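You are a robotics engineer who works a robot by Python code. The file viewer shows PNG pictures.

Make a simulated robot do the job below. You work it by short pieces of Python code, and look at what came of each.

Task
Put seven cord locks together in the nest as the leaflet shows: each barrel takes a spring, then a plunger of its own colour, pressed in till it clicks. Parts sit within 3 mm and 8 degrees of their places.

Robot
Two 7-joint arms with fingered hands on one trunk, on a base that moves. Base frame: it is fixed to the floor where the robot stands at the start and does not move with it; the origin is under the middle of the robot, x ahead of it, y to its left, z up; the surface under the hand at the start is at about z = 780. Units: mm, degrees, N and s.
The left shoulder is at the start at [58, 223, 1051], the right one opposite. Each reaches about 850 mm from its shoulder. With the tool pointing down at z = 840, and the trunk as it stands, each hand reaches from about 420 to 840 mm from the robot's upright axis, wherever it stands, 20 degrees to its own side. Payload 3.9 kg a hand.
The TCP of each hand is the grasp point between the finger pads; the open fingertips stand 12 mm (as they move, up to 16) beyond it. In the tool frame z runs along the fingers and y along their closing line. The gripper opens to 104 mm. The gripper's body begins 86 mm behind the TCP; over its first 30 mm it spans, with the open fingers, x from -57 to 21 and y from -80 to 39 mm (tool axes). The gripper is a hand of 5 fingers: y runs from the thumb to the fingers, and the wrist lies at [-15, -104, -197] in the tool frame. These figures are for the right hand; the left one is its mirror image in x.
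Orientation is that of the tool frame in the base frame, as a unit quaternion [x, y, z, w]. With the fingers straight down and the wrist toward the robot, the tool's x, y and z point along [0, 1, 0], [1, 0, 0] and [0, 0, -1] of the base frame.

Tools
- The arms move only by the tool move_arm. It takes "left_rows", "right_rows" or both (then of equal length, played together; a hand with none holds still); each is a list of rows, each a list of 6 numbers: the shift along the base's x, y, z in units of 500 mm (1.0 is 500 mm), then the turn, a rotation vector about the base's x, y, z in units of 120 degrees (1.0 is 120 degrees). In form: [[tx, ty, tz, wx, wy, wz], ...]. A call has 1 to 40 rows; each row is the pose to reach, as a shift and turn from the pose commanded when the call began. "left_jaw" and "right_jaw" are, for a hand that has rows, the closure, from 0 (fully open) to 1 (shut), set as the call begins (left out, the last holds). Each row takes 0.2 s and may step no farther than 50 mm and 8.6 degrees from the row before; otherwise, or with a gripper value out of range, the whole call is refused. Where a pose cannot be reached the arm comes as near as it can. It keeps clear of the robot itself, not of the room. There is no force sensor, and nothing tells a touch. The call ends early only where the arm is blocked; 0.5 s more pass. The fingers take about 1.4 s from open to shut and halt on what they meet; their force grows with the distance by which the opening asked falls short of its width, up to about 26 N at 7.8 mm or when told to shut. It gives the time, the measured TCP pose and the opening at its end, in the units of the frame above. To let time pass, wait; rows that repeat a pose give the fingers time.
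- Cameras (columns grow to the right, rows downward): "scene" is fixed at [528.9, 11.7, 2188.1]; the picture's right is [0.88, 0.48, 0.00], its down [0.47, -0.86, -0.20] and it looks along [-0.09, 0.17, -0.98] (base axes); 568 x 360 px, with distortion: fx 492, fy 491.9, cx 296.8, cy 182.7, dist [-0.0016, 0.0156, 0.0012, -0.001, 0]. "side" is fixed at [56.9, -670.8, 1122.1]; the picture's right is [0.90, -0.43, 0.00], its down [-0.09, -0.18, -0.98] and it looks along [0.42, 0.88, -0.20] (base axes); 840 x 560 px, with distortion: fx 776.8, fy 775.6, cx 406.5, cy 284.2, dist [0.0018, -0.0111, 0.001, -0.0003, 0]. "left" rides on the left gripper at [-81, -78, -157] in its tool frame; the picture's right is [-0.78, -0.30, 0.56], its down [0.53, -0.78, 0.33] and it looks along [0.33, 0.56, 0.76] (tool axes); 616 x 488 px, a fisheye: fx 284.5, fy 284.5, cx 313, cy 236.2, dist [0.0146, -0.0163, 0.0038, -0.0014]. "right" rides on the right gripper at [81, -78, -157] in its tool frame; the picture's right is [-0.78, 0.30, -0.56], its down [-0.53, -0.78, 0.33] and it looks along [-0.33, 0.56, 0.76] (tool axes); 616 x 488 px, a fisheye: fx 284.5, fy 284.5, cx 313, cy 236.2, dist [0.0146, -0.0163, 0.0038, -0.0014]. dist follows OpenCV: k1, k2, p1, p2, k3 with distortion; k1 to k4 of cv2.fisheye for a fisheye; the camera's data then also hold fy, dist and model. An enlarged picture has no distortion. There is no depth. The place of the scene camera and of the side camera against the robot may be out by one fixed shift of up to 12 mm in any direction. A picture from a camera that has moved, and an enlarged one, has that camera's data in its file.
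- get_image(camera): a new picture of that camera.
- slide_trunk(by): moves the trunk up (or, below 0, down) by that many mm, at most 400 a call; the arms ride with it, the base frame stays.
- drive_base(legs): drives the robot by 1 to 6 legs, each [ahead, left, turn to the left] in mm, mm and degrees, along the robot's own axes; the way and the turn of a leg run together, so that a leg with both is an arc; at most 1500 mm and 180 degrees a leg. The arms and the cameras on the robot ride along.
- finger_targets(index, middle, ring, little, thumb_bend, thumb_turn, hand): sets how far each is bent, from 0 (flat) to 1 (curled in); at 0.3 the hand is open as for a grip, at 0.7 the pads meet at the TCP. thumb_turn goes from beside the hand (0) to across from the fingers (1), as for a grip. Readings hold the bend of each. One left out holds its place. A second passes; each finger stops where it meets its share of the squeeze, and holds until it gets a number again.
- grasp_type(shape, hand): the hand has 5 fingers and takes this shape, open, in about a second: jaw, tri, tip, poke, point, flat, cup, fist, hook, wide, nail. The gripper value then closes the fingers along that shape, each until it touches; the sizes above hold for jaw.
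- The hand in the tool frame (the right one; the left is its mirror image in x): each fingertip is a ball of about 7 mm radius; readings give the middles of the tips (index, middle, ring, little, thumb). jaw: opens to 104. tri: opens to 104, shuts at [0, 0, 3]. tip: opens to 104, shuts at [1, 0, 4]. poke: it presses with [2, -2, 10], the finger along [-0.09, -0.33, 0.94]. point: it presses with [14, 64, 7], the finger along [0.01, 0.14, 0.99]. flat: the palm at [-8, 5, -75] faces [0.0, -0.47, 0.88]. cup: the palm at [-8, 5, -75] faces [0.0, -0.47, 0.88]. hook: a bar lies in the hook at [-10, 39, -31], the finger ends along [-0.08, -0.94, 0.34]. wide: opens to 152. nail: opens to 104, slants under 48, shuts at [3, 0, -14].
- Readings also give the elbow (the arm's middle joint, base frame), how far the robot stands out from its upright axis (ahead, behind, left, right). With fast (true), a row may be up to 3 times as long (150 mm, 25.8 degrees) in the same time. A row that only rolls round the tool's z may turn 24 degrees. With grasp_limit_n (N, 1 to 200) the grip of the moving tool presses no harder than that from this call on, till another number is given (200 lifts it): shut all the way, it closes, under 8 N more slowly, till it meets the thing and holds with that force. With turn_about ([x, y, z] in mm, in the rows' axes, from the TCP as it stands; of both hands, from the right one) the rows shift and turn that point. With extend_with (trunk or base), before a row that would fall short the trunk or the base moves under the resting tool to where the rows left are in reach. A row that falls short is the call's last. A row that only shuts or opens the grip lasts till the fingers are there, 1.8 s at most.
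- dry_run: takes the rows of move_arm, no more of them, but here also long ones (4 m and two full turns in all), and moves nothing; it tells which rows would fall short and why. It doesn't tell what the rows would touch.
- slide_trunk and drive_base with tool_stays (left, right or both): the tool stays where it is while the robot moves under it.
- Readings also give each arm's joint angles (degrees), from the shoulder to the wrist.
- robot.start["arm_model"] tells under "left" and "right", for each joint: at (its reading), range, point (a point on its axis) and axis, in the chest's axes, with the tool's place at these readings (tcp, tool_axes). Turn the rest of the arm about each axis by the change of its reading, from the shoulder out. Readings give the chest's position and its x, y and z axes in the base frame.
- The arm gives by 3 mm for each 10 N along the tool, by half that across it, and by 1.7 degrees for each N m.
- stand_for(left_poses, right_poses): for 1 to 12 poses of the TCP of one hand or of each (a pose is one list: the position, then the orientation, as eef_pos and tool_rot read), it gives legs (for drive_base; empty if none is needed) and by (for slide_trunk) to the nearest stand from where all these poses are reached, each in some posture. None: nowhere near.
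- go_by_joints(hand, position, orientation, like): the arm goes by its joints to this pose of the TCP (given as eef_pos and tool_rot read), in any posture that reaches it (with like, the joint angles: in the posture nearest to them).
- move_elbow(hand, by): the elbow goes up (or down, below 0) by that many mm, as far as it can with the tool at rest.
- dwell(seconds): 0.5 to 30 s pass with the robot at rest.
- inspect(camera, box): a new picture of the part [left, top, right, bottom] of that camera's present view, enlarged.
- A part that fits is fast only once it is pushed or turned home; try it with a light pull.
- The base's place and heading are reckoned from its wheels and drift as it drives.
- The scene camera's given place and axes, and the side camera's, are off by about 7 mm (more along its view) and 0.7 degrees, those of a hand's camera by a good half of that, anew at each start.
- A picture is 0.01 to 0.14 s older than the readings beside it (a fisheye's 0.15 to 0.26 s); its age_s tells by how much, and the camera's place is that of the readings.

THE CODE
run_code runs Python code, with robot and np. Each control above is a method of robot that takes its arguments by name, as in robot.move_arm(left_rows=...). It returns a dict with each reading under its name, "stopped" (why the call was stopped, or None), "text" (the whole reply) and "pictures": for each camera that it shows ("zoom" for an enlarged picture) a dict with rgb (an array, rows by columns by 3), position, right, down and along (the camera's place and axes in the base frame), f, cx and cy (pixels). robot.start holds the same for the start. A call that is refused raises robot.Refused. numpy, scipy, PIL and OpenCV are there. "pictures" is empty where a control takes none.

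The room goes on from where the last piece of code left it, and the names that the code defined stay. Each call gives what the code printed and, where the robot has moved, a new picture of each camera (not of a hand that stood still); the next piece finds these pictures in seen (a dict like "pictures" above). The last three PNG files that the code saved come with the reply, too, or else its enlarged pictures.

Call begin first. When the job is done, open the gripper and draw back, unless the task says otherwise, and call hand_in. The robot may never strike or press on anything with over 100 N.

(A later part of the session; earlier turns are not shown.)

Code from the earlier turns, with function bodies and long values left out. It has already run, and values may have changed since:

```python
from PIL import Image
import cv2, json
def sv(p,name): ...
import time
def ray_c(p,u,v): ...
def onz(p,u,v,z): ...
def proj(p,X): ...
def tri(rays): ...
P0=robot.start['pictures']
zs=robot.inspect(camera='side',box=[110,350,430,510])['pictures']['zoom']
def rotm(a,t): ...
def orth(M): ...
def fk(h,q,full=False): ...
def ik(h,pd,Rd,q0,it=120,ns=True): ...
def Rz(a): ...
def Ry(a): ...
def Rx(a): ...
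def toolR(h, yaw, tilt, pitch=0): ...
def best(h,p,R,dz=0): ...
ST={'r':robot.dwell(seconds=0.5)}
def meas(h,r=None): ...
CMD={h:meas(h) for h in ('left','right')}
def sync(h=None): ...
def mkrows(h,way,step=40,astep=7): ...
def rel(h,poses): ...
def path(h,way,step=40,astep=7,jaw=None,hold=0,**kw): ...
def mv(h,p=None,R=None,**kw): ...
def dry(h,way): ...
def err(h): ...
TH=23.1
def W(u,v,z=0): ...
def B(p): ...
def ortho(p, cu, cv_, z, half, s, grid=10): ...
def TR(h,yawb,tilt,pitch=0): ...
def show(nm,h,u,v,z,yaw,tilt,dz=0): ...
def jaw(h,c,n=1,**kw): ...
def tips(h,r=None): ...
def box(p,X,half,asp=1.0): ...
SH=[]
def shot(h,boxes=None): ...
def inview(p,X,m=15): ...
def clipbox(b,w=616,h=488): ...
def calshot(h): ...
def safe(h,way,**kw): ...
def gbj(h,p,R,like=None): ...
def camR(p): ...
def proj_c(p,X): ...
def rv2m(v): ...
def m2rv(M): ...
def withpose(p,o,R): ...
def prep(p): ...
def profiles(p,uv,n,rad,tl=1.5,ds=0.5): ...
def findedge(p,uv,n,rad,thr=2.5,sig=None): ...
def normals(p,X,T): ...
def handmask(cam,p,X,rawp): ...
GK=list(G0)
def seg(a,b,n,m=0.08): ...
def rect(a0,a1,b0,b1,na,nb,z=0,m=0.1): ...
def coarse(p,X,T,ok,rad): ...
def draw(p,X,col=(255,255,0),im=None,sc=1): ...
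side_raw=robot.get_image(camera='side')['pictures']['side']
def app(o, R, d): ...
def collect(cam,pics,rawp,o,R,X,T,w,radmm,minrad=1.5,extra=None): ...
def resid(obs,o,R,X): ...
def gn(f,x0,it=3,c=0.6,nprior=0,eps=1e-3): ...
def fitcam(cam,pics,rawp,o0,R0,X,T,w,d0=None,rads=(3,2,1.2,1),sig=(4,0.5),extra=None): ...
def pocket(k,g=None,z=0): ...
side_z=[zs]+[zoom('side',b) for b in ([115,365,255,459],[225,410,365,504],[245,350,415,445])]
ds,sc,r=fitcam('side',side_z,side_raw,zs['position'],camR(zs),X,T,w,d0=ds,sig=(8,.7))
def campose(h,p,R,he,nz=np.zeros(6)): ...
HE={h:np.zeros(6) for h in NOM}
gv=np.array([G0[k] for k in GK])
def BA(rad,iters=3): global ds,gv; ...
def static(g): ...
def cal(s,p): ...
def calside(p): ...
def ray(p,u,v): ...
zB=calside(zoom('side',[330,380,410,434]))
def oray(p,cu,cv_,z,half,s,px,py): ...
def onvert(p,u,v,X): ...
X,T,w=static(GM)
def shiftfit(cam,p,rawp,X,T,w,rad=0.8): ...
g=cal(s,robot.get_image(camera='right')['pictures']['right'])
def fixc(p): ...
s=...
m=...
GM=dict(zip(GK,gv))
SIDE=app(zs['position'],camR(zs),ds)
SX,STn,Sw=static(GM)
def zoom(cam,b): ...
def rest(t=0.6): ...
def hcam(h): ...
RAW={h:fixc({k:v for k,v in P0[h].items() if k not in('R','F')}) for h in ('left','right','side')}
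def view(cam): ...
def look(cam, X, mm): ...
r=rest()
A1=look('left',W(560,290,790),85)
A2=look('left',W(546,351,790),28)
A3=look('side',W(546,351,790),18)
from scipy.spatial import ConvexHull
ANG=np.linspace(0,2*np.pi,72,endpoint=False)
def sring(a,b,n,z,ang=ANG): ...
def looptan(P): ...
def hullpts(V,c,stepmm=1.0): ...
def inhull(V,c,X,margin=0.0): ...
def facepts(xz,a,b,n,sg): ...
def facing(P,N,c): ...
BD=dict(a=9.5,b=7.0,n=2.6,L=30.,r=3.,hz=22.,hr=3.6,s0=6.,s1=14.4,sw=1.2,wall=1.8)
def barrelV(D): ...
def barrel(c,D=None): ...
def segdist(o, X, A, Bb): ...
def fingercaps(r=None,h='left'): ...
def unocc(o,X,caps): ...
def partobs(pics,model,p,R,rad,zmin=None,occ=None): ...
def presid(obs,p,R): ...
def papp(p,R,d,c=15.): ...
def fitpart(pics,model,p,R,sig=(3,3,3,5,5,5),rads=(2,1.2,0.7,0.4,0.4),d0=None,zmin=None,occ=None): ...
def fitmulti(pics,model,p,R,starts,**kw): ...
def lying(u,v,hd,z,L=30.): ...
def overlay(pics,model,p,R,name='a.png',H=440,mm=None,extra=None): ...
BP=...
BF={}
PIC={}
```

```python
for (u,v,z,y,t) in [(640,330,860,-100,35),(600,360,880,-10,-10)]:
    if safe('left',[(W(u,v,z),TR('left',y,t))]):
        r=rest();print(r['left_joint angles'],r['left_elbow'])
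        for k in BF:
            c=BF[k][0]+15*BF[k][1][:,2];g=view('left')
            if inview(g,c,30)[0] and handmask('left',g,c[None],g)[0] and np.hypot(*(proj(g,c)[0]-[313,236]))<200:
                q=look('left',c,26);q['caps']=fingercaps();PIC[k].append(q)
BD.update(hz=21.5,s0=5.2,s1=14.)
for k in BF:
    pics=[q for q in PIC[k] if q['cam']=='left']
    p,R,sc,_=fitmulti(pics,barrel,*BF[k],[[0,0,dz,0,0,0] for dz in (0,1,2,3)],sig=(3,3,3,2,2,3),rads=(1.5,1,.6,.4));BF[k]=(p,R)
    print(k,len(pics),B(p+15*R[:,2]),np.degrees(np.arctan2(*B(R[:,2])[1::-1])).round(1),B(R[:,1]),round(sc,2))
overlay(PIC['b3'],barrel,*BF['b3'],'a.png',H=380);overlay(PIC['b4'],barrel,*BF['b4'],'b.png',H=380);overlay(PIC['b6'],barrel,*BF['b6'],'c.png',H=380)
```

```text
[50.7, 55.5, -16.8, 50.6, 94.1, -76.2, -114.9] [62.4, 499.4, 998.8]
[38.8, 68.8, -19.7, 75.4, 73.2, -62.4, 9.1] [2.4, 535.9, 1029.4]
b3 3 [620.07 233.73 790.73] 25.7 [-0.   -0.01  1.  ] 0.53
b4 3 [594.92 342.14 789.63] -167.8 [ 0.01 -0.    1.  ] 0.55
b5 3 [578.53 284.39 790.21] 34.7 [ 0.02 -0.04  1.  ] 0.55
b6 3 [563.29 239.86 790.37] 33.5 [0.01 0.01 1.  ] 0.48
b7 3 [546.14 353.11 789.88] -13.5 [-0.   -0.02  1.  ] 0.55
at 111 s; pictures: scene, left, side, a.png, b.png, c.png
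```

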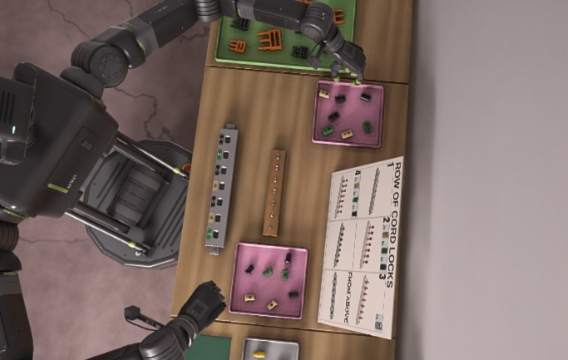

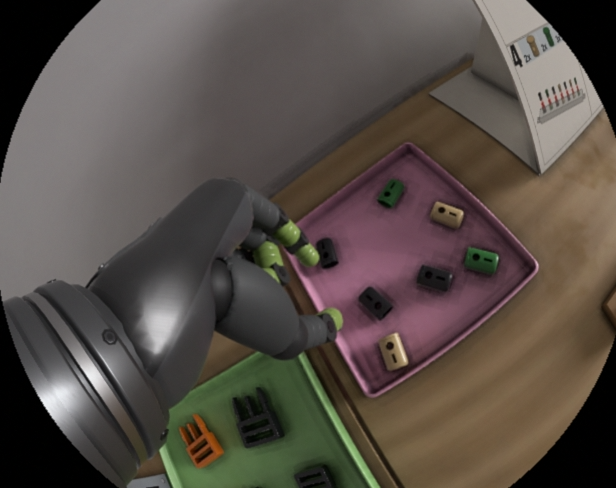

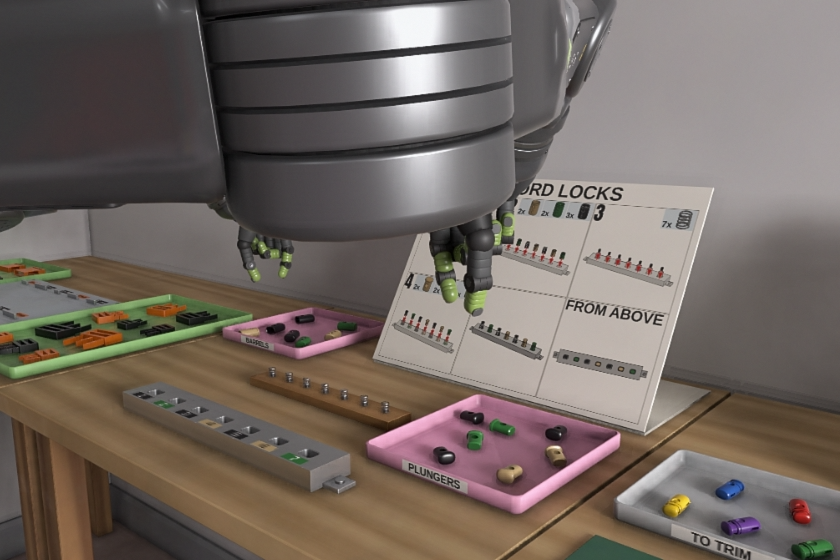

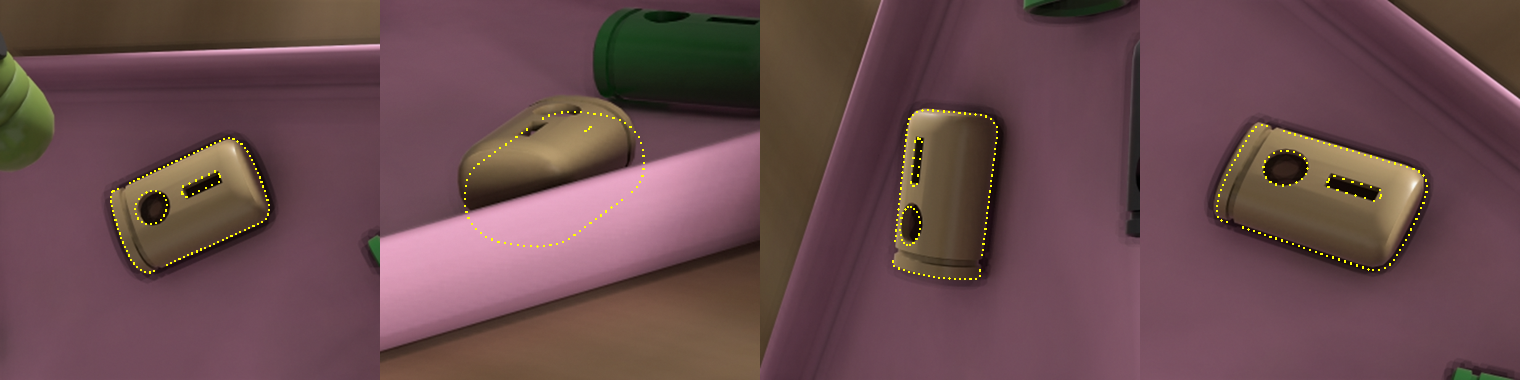

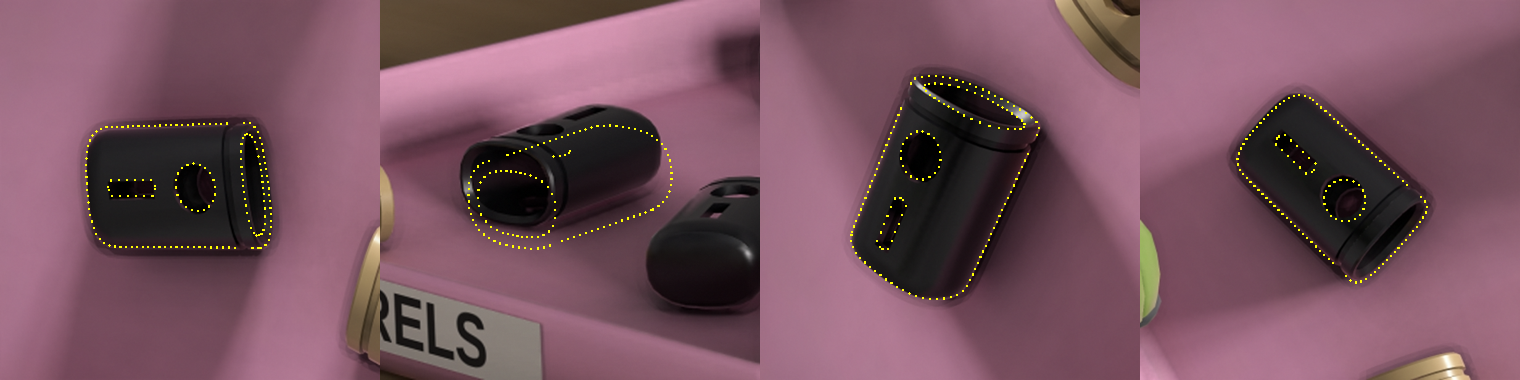

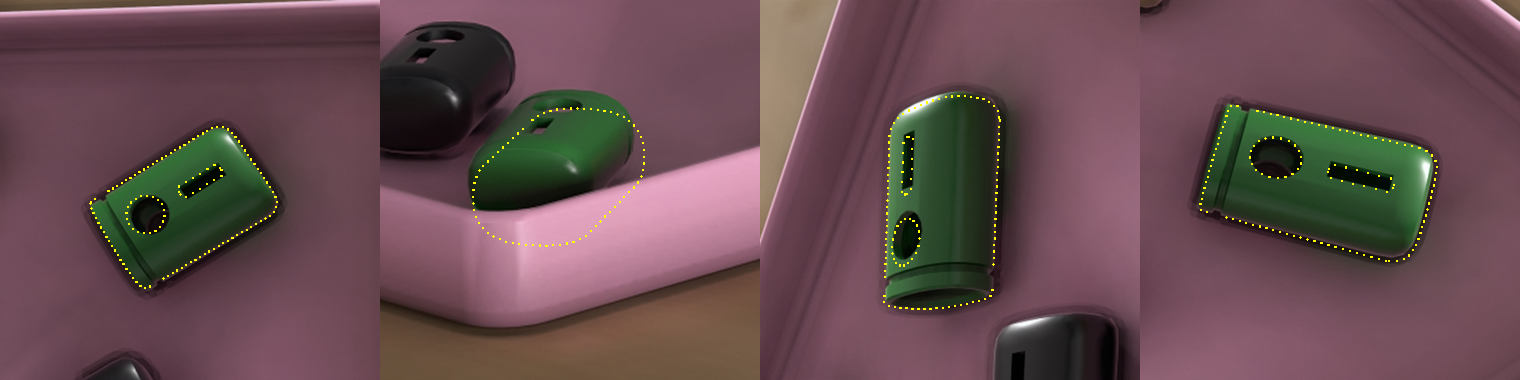

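```python
def picshift(q,model,p,R,rng=3.5,step=1.0,occ=None):
    # best sideways shift (mm, camera axes) of the model in one picture
    Rc=camR(q);d=p-q['position'];d/=np.linalg.norm(d);e1=np.cross(Rc[:,1],d);e1/=np.linalg.norm(e1);e2=np.cross(d,e1)
    Xl,Tl=model(R.T@(q['position']-p));X=Xl@R.T+p;ok=inview(q,X,6)&unocc(q['position'],X,q.get('caps',[]))
    if occ is not None: ok&=occ(q,X)
    k=q['f']/np.linalg.norm(p-q['position']);sh=coarse(q,X,Tl@R.T,ok,np.ceil(rng*k))
    c=X.mean(0);J=np.c_[(proj(q,c+e1)-proj(q,c))[0],(proj(q,c+e2)-proj(q,c))[0]];a=np.linalg.solve(J,sh);return a[0]*e1+a[1]*e2
def fitdims(items,model,D,keys,sig=0.5):
    # items: (pic,p,R); each picture gets its own shift
    for it in range(4):
        rows=[];rr=[];new=[]
        for q,p,R in items:
            p,R,sc,obs=fitpart([q],lambda c:model(c,D),p,R,sig=(.5,.5,.5,1,1,1),rads=(.6,.4));new.append((q,p,R))
            b=obs[0];c=R.T@(q['position']-p);r=presid(obs,p,R);cols=[]
            base=proj(q,model(c,D)[0]@R.T+p);uv=proj(q,b['Xl']@R.T+p)
            for k in keys:
                D2=dict(D);D2[k]+=0.1;X2,T2=model(c,D2);u2,n2,_=normals(q,X2@R.T+p,T2@R.T)
                j=np.argmin(np.linalg.norm(uv[:,None]-u2[None],axis=2),1);cols.append(np.sum((u2[j]-uv)*n2[j],1)*np.sum(n2[j]*b['n'],1)/b['k']/0.1)
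            J=np.array(cols).T;wt=1/np.sqrt(1+(r/0.15)**2);N=b['n']*wt[:,None];Pn=np.eye(len(r))-N@np.linalg.pinv(N)
            rows.append(Pn@(J*wt[:,None]));rr.append(Pn@(r*wt))
        items=new;J=np.vstack(rows)/0.3;r=np.concatenate(rr)/0.3
        dx=-np.linalg.solve(J.T@J+np.eye(len(keys))/sig**2,J.T@r)
        for k,d in zip(keys,dx): D[k]=float(D[k]+d)
    return items,np.median(abs(r))*0.3
items=[(q,BF[k][0]+picshift(q,barrel,*BF[k],rng=1.5),BF[k][1]) for k in BF for q in PIC[k] if q['cam']=='left']
items,m=fitdims(items,barrel,BD,['a','b','n','L','r','hz','hr','s0','s1','sw','wall']);print(m,{k:round(v,2) for k,v in BD.items()})
sideB=[]
for k in ('b4','b5','b7'):
    q=PIC[k][1];p,R=BF[k];p=p+[0,0,790.1-(p+15*R[:,2])[2]];sh=picshift(q,barrel,p,R);p2,R2,sc,obs=fitpart([q],barrel,p+sh,R,sig=(.5,.5,.5,.5,.5,.5),rads=(.8,.5,.4))
    c=p+15*R[:,2];sideB.append((q,c,proj(q,p2+15*R2[:,2])[0]));print(k,camR(q).T@(p2+15*R2[:,2]-c),sc)
o0,R0=zs['position'],camR(zs)
for _ in range(3):
    sob=collect('side',side_z,None,*app(o0,R0,ds),SX,STn,Sw,0.7)
    ds=gn(lambda x:np.r_[resid(sob,*app(o0,R0,x),SX),np.concatenate([(proj(withpose(q,*app(o0,R0,x)),c)[0]-m)*0.5 for q,c,m in sideB]),x/np.r_[[12]*3,[.7]*3]],ds,nprior=12)
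print(ds,np.median(abs(resid(sob,*app(o0,R0,ds),SX))),np.median(abs(resid(sob,*SIDE,SX))),[(proj(withpose(q,*app(o0,R0,ds)),c)[0]-m) for q,c,m in sideB])
Image.new('RGB',(8,8)).save('a.png')
```

```text
0.04478968401522565 {'a': 9.56, 'b': 6.97, 'n': 2.51, 'L': 30.14, 'r': 3.15, 'hz': 21.29, 'hr': 3.63, 's0': 5.2, 's1': 13.68, 'sw': 1.35, 'wall': 2.02}
b4 [-1.06 -2.88 -0.  ] 0.4331167492807802
b5 [-0.86 -3.04  0.13] 0.5797429132114577
b7 [-3.3  -2.29 -0.55] 0.4324701396582304
[ 2.73  1.32 -3.15  0.14  0.52  0.23] 0.48380309791061377 0.23122951455907564 [array([-7.85,  1.5 ]), array([-8.86,  5.12]), array([16.06, -1.12])]
at 111 s; pictures: a.png
```

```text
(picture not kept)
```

```python
sideB=sideB[:2]
def withf(q,k):
    q=dict(q);q['f']=q['f']*(1+k/100);return q
for freef in (0,1):
    x=np.r_[ds,0]
    for _ in range(4):
        sob=collect('side',[withf(q,x[6]) for q in side_z],None,*app(o0,R0,x[:6]),SX,STn,Sw,0.7)
        for b,q in zip(sob,side_z): b['p0']=q
        def rs(x):
            for b in sob: b['p']=withf(b['p0'],x[6])
            return resid(sob,*app(o0,R0,x[:6]),SX)
        tie=lambda x:np.concatenate([(proj(withpose(withf(q,x[6]),*app(o0,R0,x[:6])),c)[0]-m)*0.3 for q,c,m in sideB])
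        x=gn(lambda x:np.r_[rs(x),tie(x),x/np.r_[[12]*3,[.7]*3,0.5 if freef else 1e-3]],x,nprior=11)
    print(x,np.median(abs(rs(x))),tie(x)/0.3)
    if not freef: dsn=x[:6].copy()
for name,S in (('old',SIDE),('new',app(o0,R0,dsn))):
    for nm,a,b in [('7t',(578,238),(757,358)),('7b',(579,334),(698,416)),('5b',(149,197),(87,412))]:
        X,e=tri([ray(withpose(fixc(zB),*S),*a),oray(cal(SH[6],SH[6]['z'][-1]),421,-30,793,50,9,*b)]);print(name,nm,B(X),e)
```

```text
[ 3.71  1.04 -4.02  0.2   0.44  0.21  0.  ] 0.4761523199800103 [-1.64  5.48 -3.13  8.95]
[ 1.83 -4.77 -2.29  0.17  0.37  0.19  0.82] 0.4238929138630043 [-1.5   4.7  -2.3   8.67]
old 7t [424.56 -57.72 804.25] [0.23, 0.23]
old 7b [424.82 -57.68 793.03] [0.11, 0.11]
old 5b [424.96  10.38 793.27] [0.05, 0.05]
new 7t [425.15 -58.29 803.31] [0.25, 0.25]
new 7b [425.4  -58.24 792.04] [0.11, 0.11]
new 5b [425.62  10.06 792.15] [0.04, 0.04]
at 111 s; pictures: none, as the robot has not moved
```

```python
TIP=np.array([0,-0.6,2.8])
def tcpfor(G,R): return np.asarray(G)-R@TIP
def offs(h):
    p,R=meas(h);return CMD[h][0]-p
def go(h,p,R=None,**kw):
    # go so that the measured pose becomes p (removes the present steady offset)
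    return mv(h,np.asarray(p)+offs(h),R,**kw)
def hd_of(R): return float(np.degrees(np.arctan2(*B(R[:,2])[1::-1])))
def tipmid(h='left'):
    p,R=meas(h);a,b=tips(h);return p+R@((a+b)/2)
def nrm(a): return (a+180)%360-180
def crop(q,X,mm,H=440,gam=1):
    k=q['f']/np.linalg.norm(X-q['position']);u,v=proj(q,X)[0];r=mm*k
    M=np.array([[H/(2*r),0,H/2-u*H/(2*r)],[0,H/(2*r),H/2-v*H/(2*r)]]);im=cv2.warpAffine(q['rgb'],M,(H,H),flags=cv2.INTER_CUBIC)
    return im if gam==1 else (255*(im/255.)**gam).astype(np.uint8)
def mont(ims,name='a.png'):
    H=max(i.shape[0] for i in ims);Image.fromarray(np.hstack([np.pad(i,((0,H-i.shape[0]),(0,4),(0,0))) for i in ims])).save(name)
p,R=BF['b4'];G=p+23*R[:,2];G[2]=790.6;Rg=TR('left',nrm(hd_of(R)+90),45);print(B(G),nrm(hd_of(R)+90))
ok=safe('left',[(W(600,345,880),TR('left',-70,10)),(tcpfor(G+[0,0,70],Rg),Rg)]);r=rest();print(r['left_joint angles'],B(r['left_elbow']),err('left'))
go('left',tcpfor(G+[0,0,22],Rg),step=15);r=rest();print(r['left_joint angles'],B(r['left_elbow']),B(tipmid()-G),tips('left'),r['left_width'])
q=look('left',G+[0,0,10],45);q['caps']=fingercaps();pm,Rm=meas('left');a,b=tips('left')
overlay([q],barrel,*BF['b4'],'a.png',H=616,extra=np.array([pm+Rm@a,pm+Rm@b]))
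q2=look('side',G+[0,0,20],60);sv(q2,'b.png')
```

```text
[587.1  340.46 790.6 ] -77.84940922916022
[5.1, 78.0, -5.9, 92.5, 90.8, -30.0, -74.8] [ 158.39  534.73 1045.7 ] (array([-0.49,  1.73, -0.18]), array([-0.1 , -0.04, -0.03]))
[6.1, 72.0, -8.9, 89.3, 88.7, -28.1, -79.2] [ 155.96  523.16 1014.2 ] [-2.59 -0.62 22.83] (array([ 0. , 23.8,  3.9]), array([  0.7, -24.9,   2.1])) 34.7
at 117 s; pictures: scene, left, side, a.png, b.png
```

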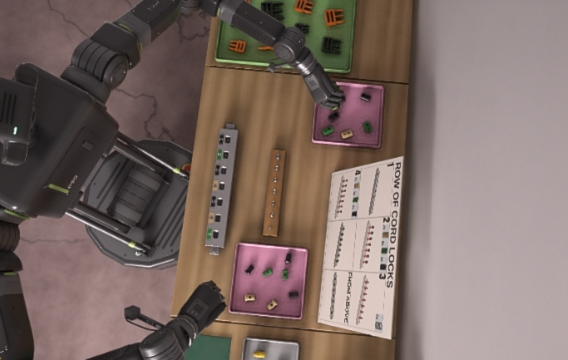

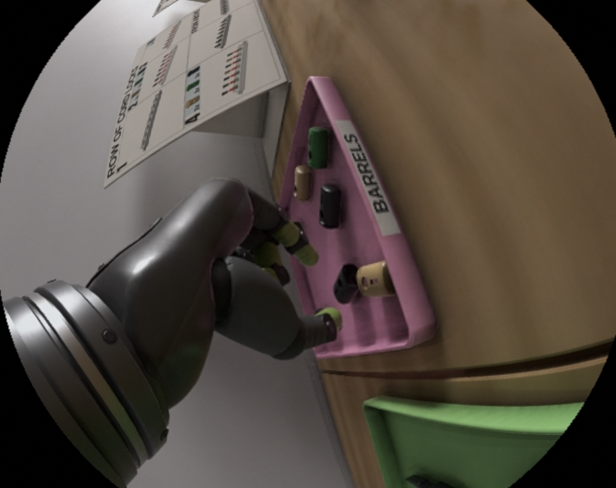

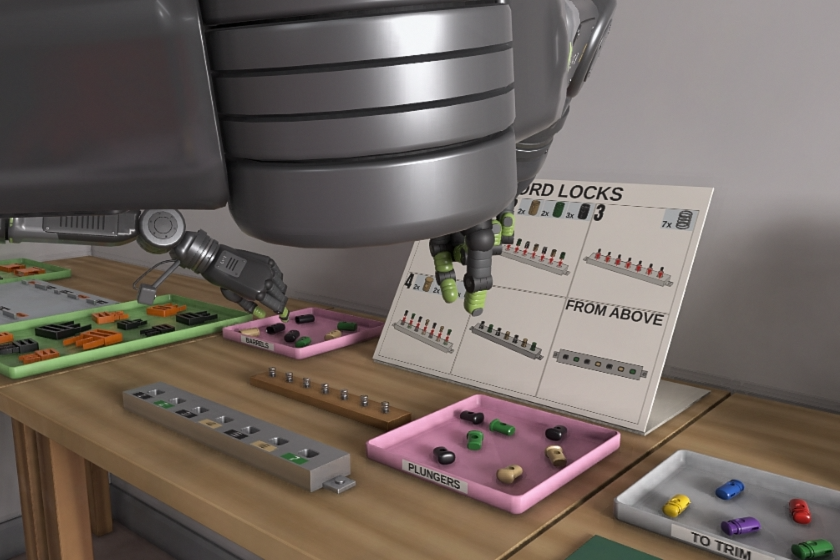

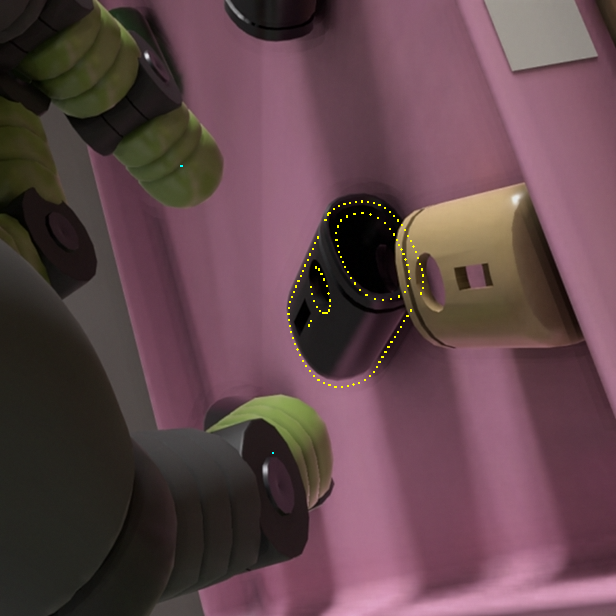

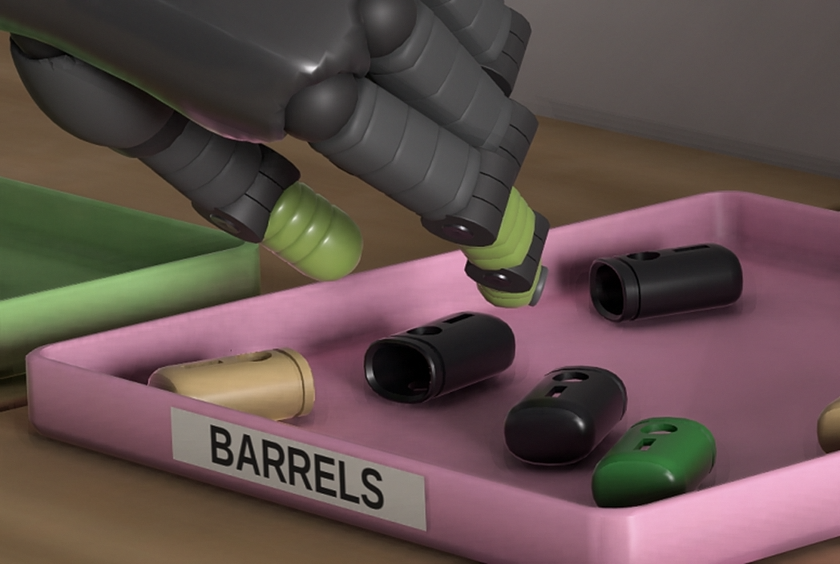

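```python
def dcmd(h,d,**kw): return mv(h,CMD[h][0]+np.asarray(d,float),**kw)
print(B(err('left')[0]))
go('left',tcpfor(G+[0,0,8],Rg),step=8);r=rest();print(B(meas('left')[0]-tcpfor(G,Rg)),B(err('left')[0]))
go('left',tcpfor(G,Rg),step=4);r=rest();print(B(meas('left')[0]-tcpfor(G,Rg)),B(err('left')[0]),err('left')[1])
q=look('left',G,35);q['caps']=fingercaps();pm,Rm=meas('left');a,b=tips('left')
overlay([q],barrel,*BF['b4'],'a.png',H=616,extra=np.array([pm+Rm@a,pm+Rm@b,G]))
q2=look('side',G+[0,0,5],35);sv(q2,'b.png')
```

```text
[-2.75  1.13  0.54]
[2.22 0.07 8.52] [-0.53  1.2   1.06]
[-0.71 -1.19  1.02] [-1.24  0.01  2.08] [-0.08 -0.08  0.  ]
at 120 s; pictures: scene, left, side, a.png, b.png
```

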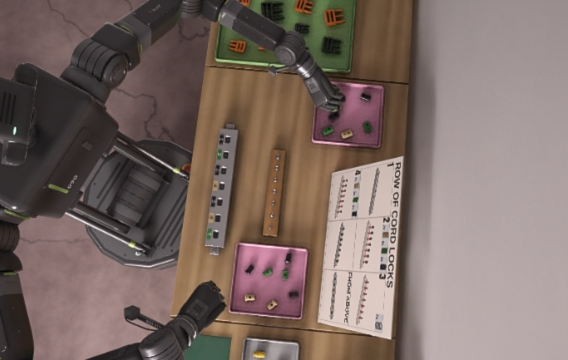

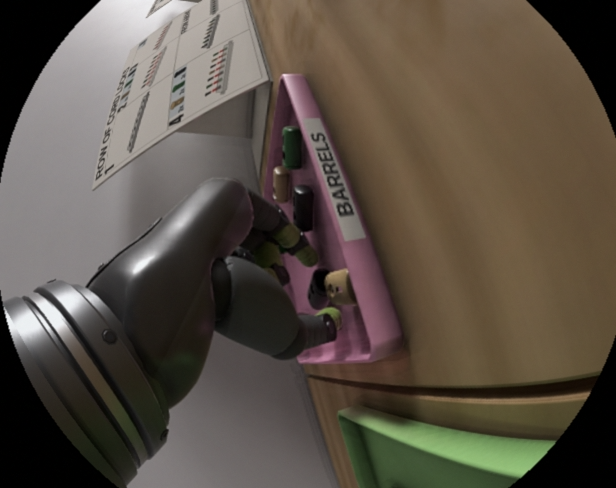

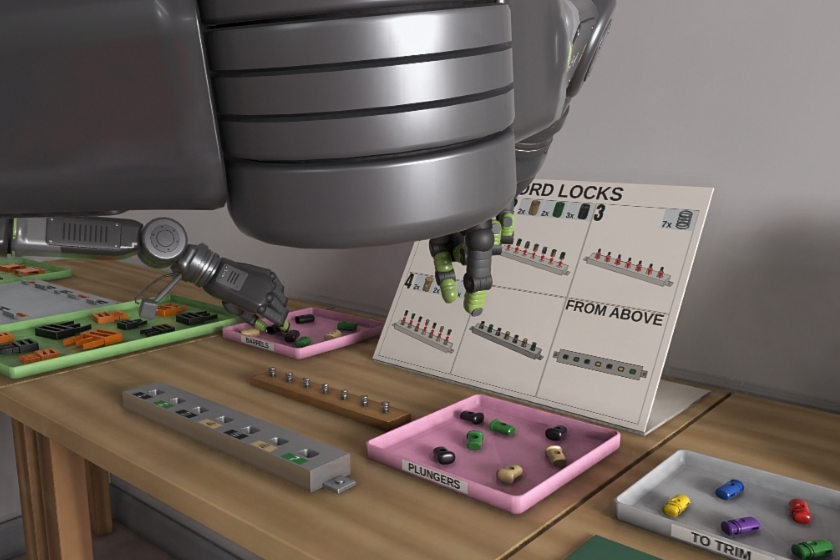

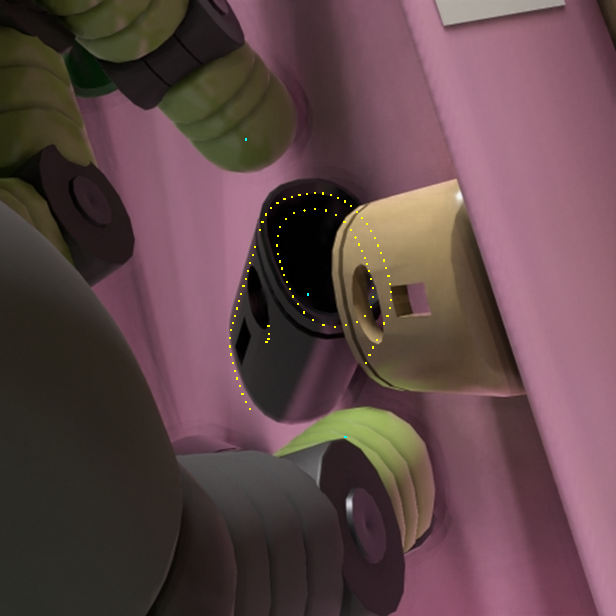

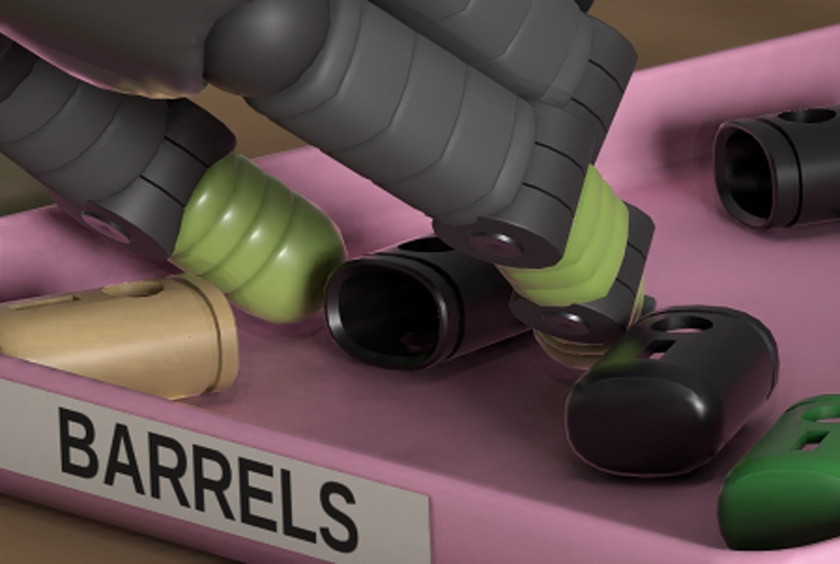

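```python
dcmd('left',[0,0,0.5])
r=jaw('left',1.0,grasp_limit_n=12);r=rest();print(r['left_width'],tips('left'),B(err('left')[0]))
q2=look('side',G+[0,0,5],35)
dcmd('left',[0,0,12],step=6);dcmd('left',[0,0,40],step=20);r=rest();print(r['left_width'],tips('left'),B(err('left')[0]))
q=look('left',tipmid(),32);q3=look('side',tipmid(),35)
mont([crop(q2,G,30),crop(q,tipmid(),30,gam=0.7),crop(q3,tipmid(),30)])
```

```text
20.3 (array([ 0.3, 13.9,  3.2]), array([  0.1, -13.7,   2.2])) [-1.38  0.18  2.18]
18.5 (array([-1.1, 15.3,  3.2]), array([  1. , -14.9,   2. ])) [-0.47  1.31  1.08]
at 124 s; pictures: scene, left, side, a.png
```

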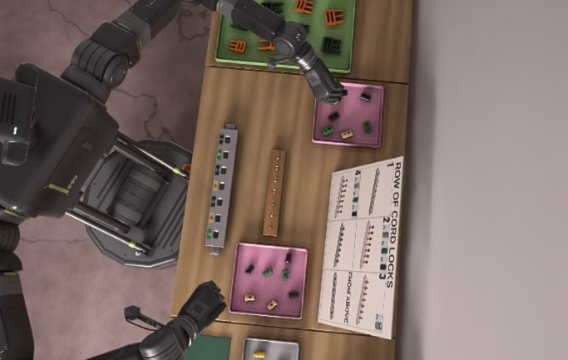

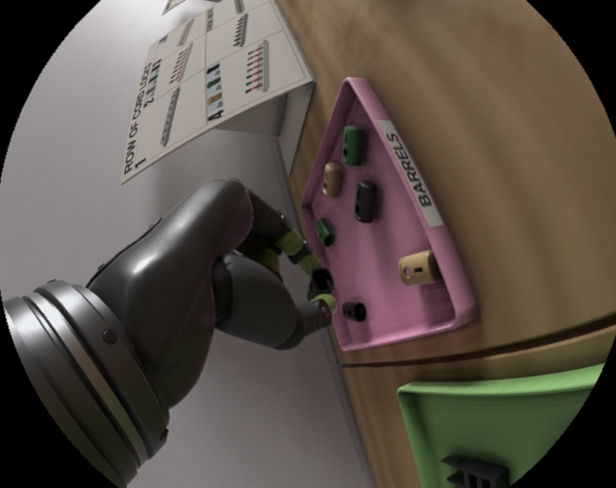

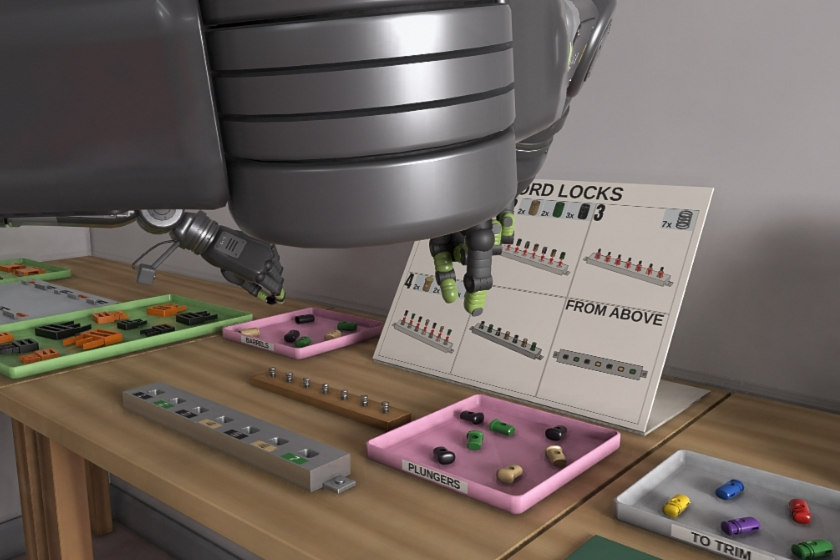

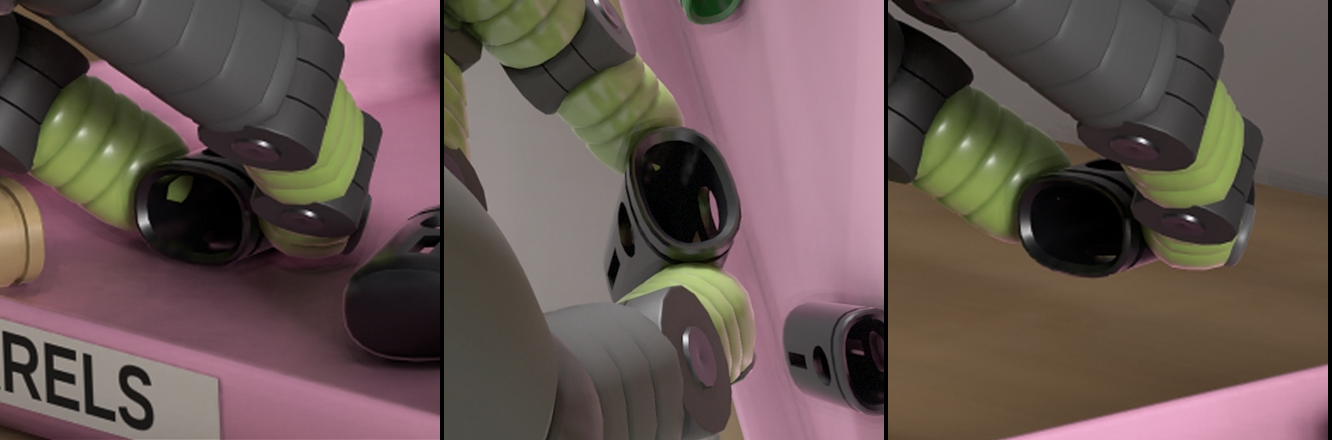

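```python
def inhand_nom(Rg,Rp,gz):  # part pose in the tool frame
    Rh=Rg.T@Rp;return TIP-Rh[:,2]*gz,Rh
IH=inhand_nom(Rg,BF['b4'][1],23)
RN=Rz(TH+GM['nyaw'])@np.array([[0,1,0],[-1,0,0],[0,0,1.]])   # upright part: x along -v, y along +u
def upright(Rh):
    # the part's target frame nearest to a left hand at yaw -90
    c=[RN,RN@Rz(180)];return max(c,key=lambda M:(M@Rh.T)[:,1]@W(0,-1,0))
def tool_for(pp,Rp,ih):
    R=Rp@ih[1].T;return np.asarray(pp)-R@ih[0],R
RT=upright(IH[1]);pt,Rt=tool_for(pocket(1,z=15),RT,IH);print(B(pt),m2rv(Rt@TR('left',-90,-45).T))
safe('left',[(W(540,310,890),TR('left',-80,30)),(W(330,210,885),TR('left',-90,-40)),(pt+[0,0,20],Rt)],step=35,astep=7);mv('left',pt,step=10)
r=rest(1);print(r['left_joint angles'],B(r['left_elbow']),B(err('left')[0]),r['left_width'])
def held():
    p,R=meas('left');return p+R@IH[0],R@IH[1]
def shotpair(c,mm=30):
    caps=fingercaps();q=look('left',c,mm);s=look('side',c,mm);q['caps']=s['caps']=caps;return [q,s]
p,R=held();pics=shotpair(p+10*R[:,2]);wide=look('left',pocket(2),85)
overlay(pics,barrel,p,R,'a.png',H=560);draw(wide,SX).save('b.png')
```

```text
[277.09 182.68 841.97] [ 0.2  -0.47 -0.13]
[25.7, 63.3, -26.8, 99.6, 120.1, -89.9, -30.9] [192.9  487.94 979.  ] [-1.82  1.6  -0.17] 18.1
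at 130 s; pictures: scene, left, side, a.png, b.png
```

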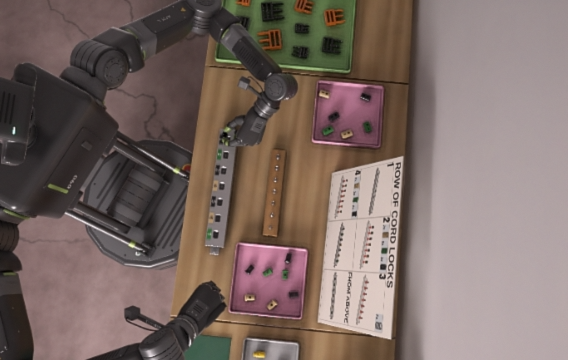

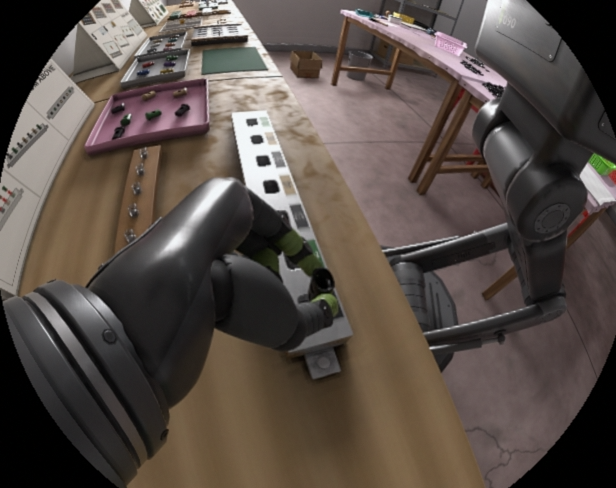

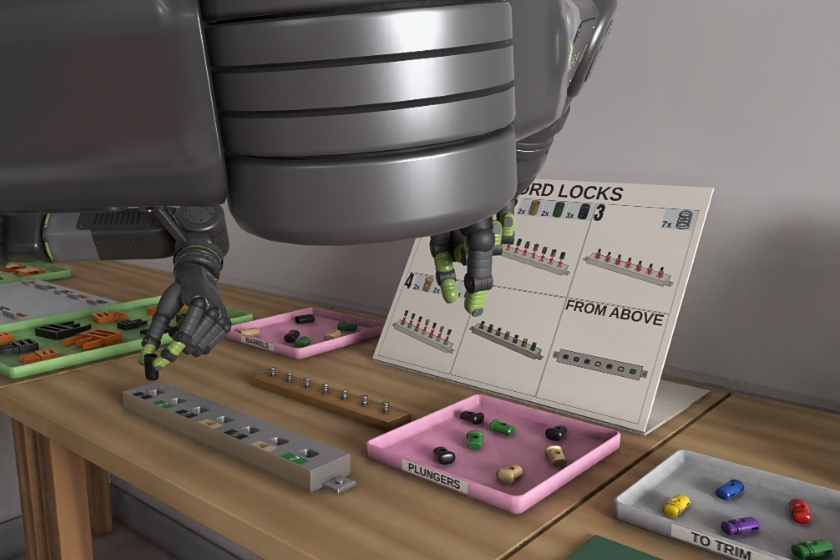

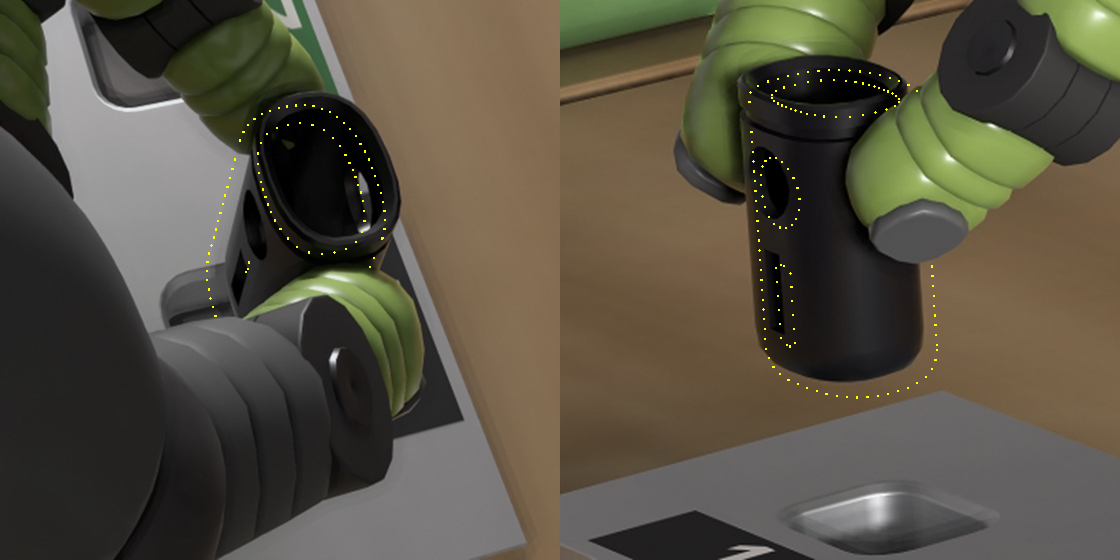

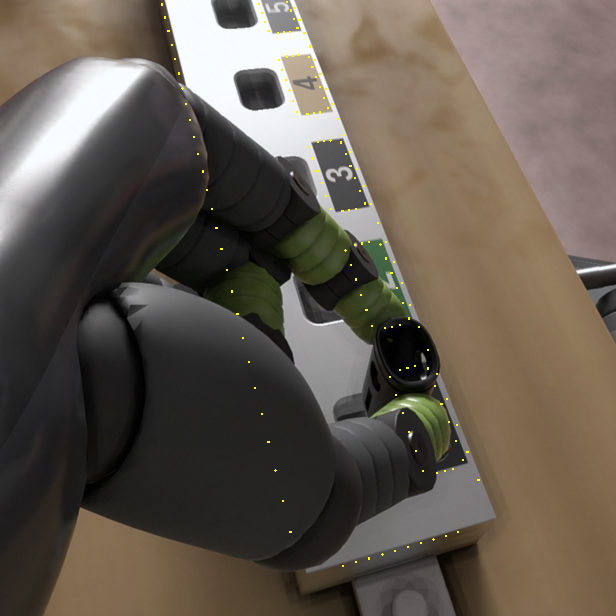

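```python
PLACED={}   # pocket -> top height of what stands there
def placed_caps():
    C=[]
    for k,zt in PLACED.items():
        for s in (-3,3): C.append((pocket(k)+RN[:,0]*s,pocket(k)+RN[:,0]*s+[0,0,zt-GM['nz']-4],8.5))
    return C
def register(cam,pics,wide,extra_caps=()):
    caps=fingercaps()+placed_caps()+list(extra_caps);caps=[(a,b,r+1.5) for a,b,r in caps]
    o,R=wide['position'],camR(wide);best=None
    for dv in (0,-1.2,1.2):
        d,sc,r=fitcam(cam,[wide],RAW[cam],o,R,SX,STn,Sw,d0=np.r_[W(0,dv),0,0,0],rads=(1.5,1,0.6,0.5),sig=(0.8,0.08),extra=lambda p,X:unocc(p['position'],X,caps))
        if best is None or sc>best[1]: best=(d,sc,r)
    d=best[0];o2,R2=app(o,R,d)
    for q in list(pics)+[wide]:
        if q['cam']==cam: q['position']=o2;q['R']=R2
    return d,len(best[2]),float(np.median(abs(best[2])))
def fit2(pics,model,p,R,rng=3,sig=(3,3,3,5,5,8),rots=((0,0,0),),zmin=None,occ=None):
    best=None
    for rot in rots:
        p1,R1=papp(p,R,np.r_[0,0,0,rot]);c=p1+15*R1[:,2]
        rays=[]
        for q in pics:
            t=c+picshift(q,model,p1,R1,rng,occ=occ)-q['position'];rays.append((q['position'],t/np.linalg.norm(t)))
        sh=tri(rays)[0]-c if len(rays)>1 else rays[0][0]+rays[0][1]*np.linalg.norm(c-rays[0][0])-c
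        for d0 in (np.r_[B(sh),rot],np.r_[0,0,0,rot]):
            o=fitpart(pics,model,p,R,sig=sig,d0=d0,rads=(1.5,1,0.6,0.4,0.4),zmin=zmin,occ=occ)
            if best is None or o[2]>best[2]: best=o
    return best
def report(p,R,k,Rt,zref=None):
    e=B(p-pocket(k));a=B(m2rv(R@Rt.T));print('  bottom-pocket (u,v,z)',e,'rot about u,v,z',a);return e,a
reg=register('left',pics,wide,[(p,p+28*R[:,2],10)]);print(reg)
ROTS=[(0,0,0),(0,0,7),(0,0,-7),(4,0,0),(-4,0,0),(0,4,0),(0,-4,0)]
t=time.time();p1,R1,sc,obs=fit2(pics,barrel,p,R,rots=ROTS);print(sc,time.time()-t);report(p1,R1,1,RT)
for q in pics: q['gam']=0.6
overlay(pics,barrel,p1,R1,'a.png',H=560)
```

```text
(array([ 0.62,  0.58,  0.09, -0.01, -0.05, -0.03]), 56, 0.2073253161143272)
0.5361912271307645 3.1055409908294678
  bottom-pocket (u,v,z) [-2.45  2.61 16.33] rot about u,v,z [ 2.49 -0.85 -1.15]
at 130 s; pictures: a.png
```

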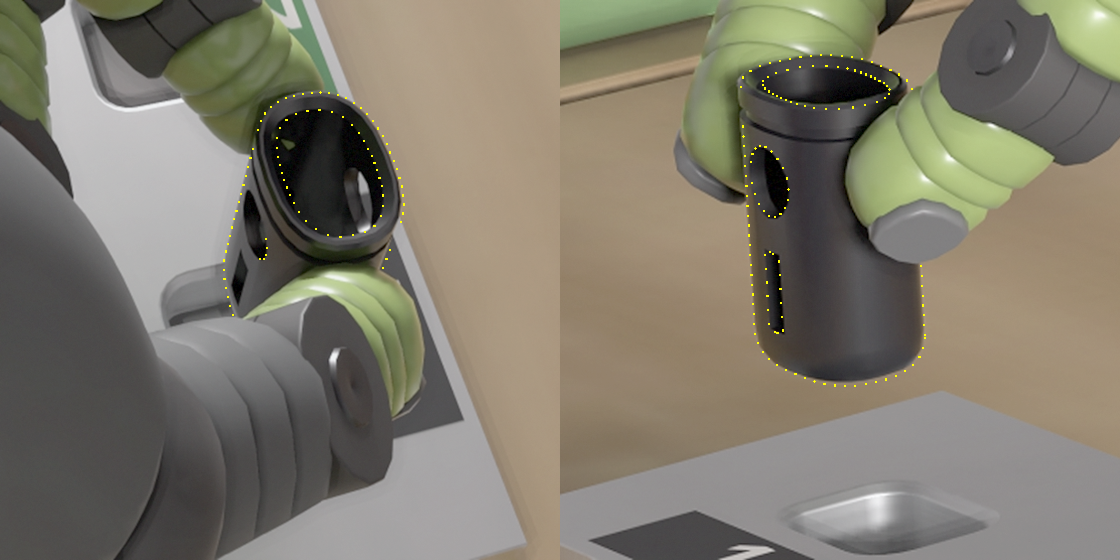

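```python
def set_ih(p,R,reg):
    global IH
    pm,Rm=meas('left');pm=pm+reg[0][:3];IH=(Rm.T@(p-pm),Rm.T@R);return IH
def shift_part(p,R,pt,Rt,h='left',**kw):
    dR=Rt@R.T;pm=meas(h)[0];return mv(h,CMD[h][0]+(pt-p)+(dR-np.eye(3))@(pm-p),dR@CMD[h][1],**kw)
def measure(k,model,zc=10,rots=((0,0,0),),zmin=None,mm=30,sig=(3,3,3,4,4,6),rng=3,occ=None,L=28):
    global pics,reg
    rest(0.8);p,R=held();pics=shotpair(p+zc*R[:,2],mm);wide=look('left',pocket(min(k+0.6,7)),85)
    reg=register('left',pics,wide,[(p,p+L*R[:,2],10)])
    p=p+reg[0][:3];p1,R1,sc,obs=fit2(pics,model,p,R,rng=rng,rots=rots,zmin=zmin,sig=sig,occ=occ)
    for q in pics: q['gam']=0.6
    old=IH;set_ih(p1,R1,reg)
    print('sc %.2f reg'%sc,B(reg[0][:3]),reg[1],'inhand d',IH[0]-old[0],m2rv(IH[1]@old[1].T),'w',ST['r']['left_width'],'err',B(err('left')[0]+reg[0][:3]));report(p1,R1,k,RT)
    return p1,R1
set_ih(p1,R1,reg)
shift_part(p1,R1,pocket(1,z=7),RT,step=4,astep=2);p1,R1=measure(1,barrel)
shift_part(p1,R1,pocket(1,z=3),RT,step=2,astep=1);p1,R1=measure(1,barrel)
overlay(pics,barrel,p1,R1,'a.png',H=560)
```

```text
sc 0.60 reg [-0.09  0.52 -0.6 ] 60 inhand d [0.5  0.83 0.84] [-1.35 -0.01  1.3 ] w 18.1 err [-0.87  2.    0.56]
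  bottom-pocket (u,v,z) [-0.19 -0.76  6.77] rot about u,v,z [-1.78  0.24  0.21]
sc 0.60 reg [-0.19  0.48 -0.55] 73 inhand d [1.2  1.06 0.06] [0.41 0.83 3.42] w 18.6 err [-0.21  1.64  1.16]
  bottom-pocket (u,v,z) [ 1.57 -1.46  2.69] rot about u,v,z [-2.23 -1.14 -3.07]
at 134 s; pictures: scene, left, side, a.png
```

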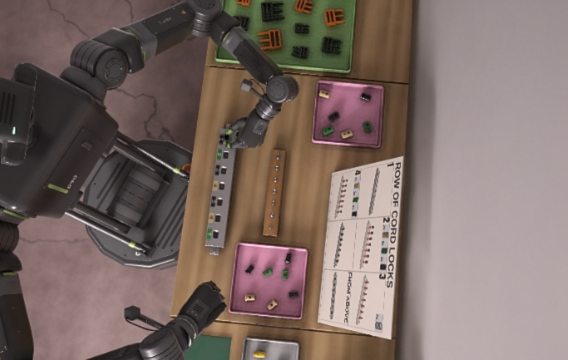

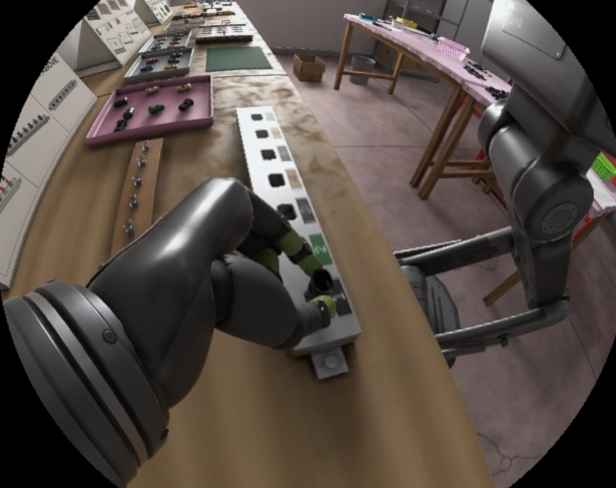

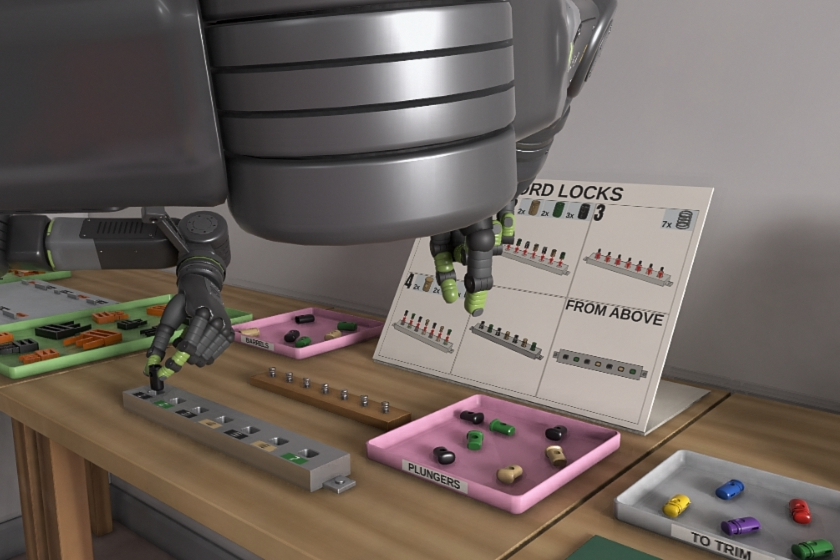

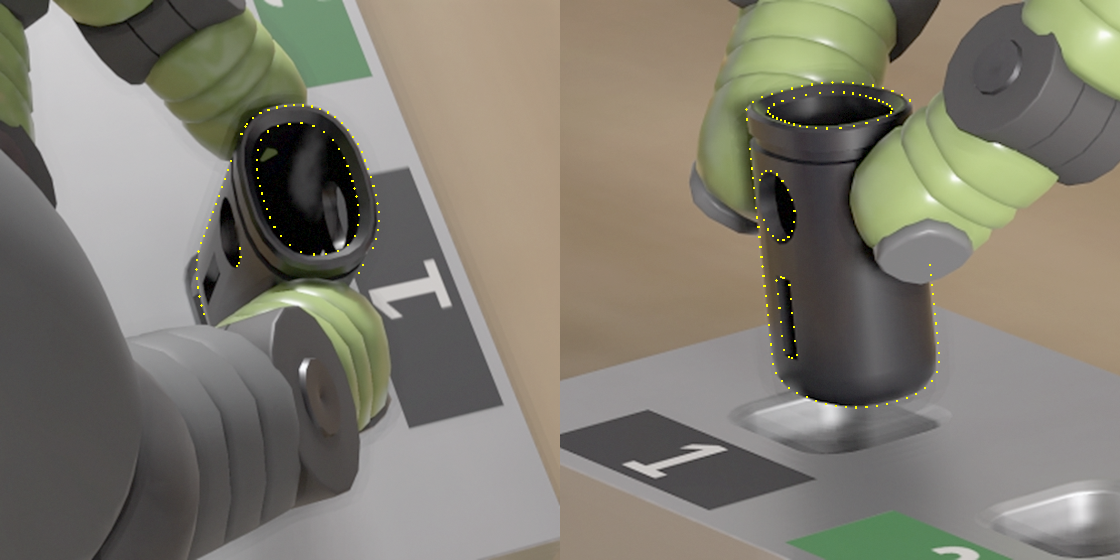

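```python
print(tips('left'))
shift_part(p1,R1,pocket(1,z=1.5),RT,step=3,astep=4);dcmd('left',[0,0,-5.5],step=2)
ZN=GM['nz']+0.5
p1,R1=measure(1,barrel,zmin=ZN+2);print(tips('left'))
overlay(pics,barrel,p1,R1,'a.png',H=560)
```

```text
(array([-0.8, 14. ,  3.4]), array([  0.6, -15.3,   1.6]))
sc 0.60 reg [-0.49  0.23  0.32] 87 inhand d [-1.09 -0.69 -1.03] [-0.03 -0.06 -2.11] w 19.6 err [-0.82  1.66  0.49]
  bottom-pocket (u,v,z) [-0.66  0.67 -3.17] rot about u,v,z [1.54 0.22 1.5 ]
(array([-0.7, 15.4,  3. ]), array([  0.6, -15.3,   1.6]))
at 136 s; pictures: scene, left, side, a.png
```

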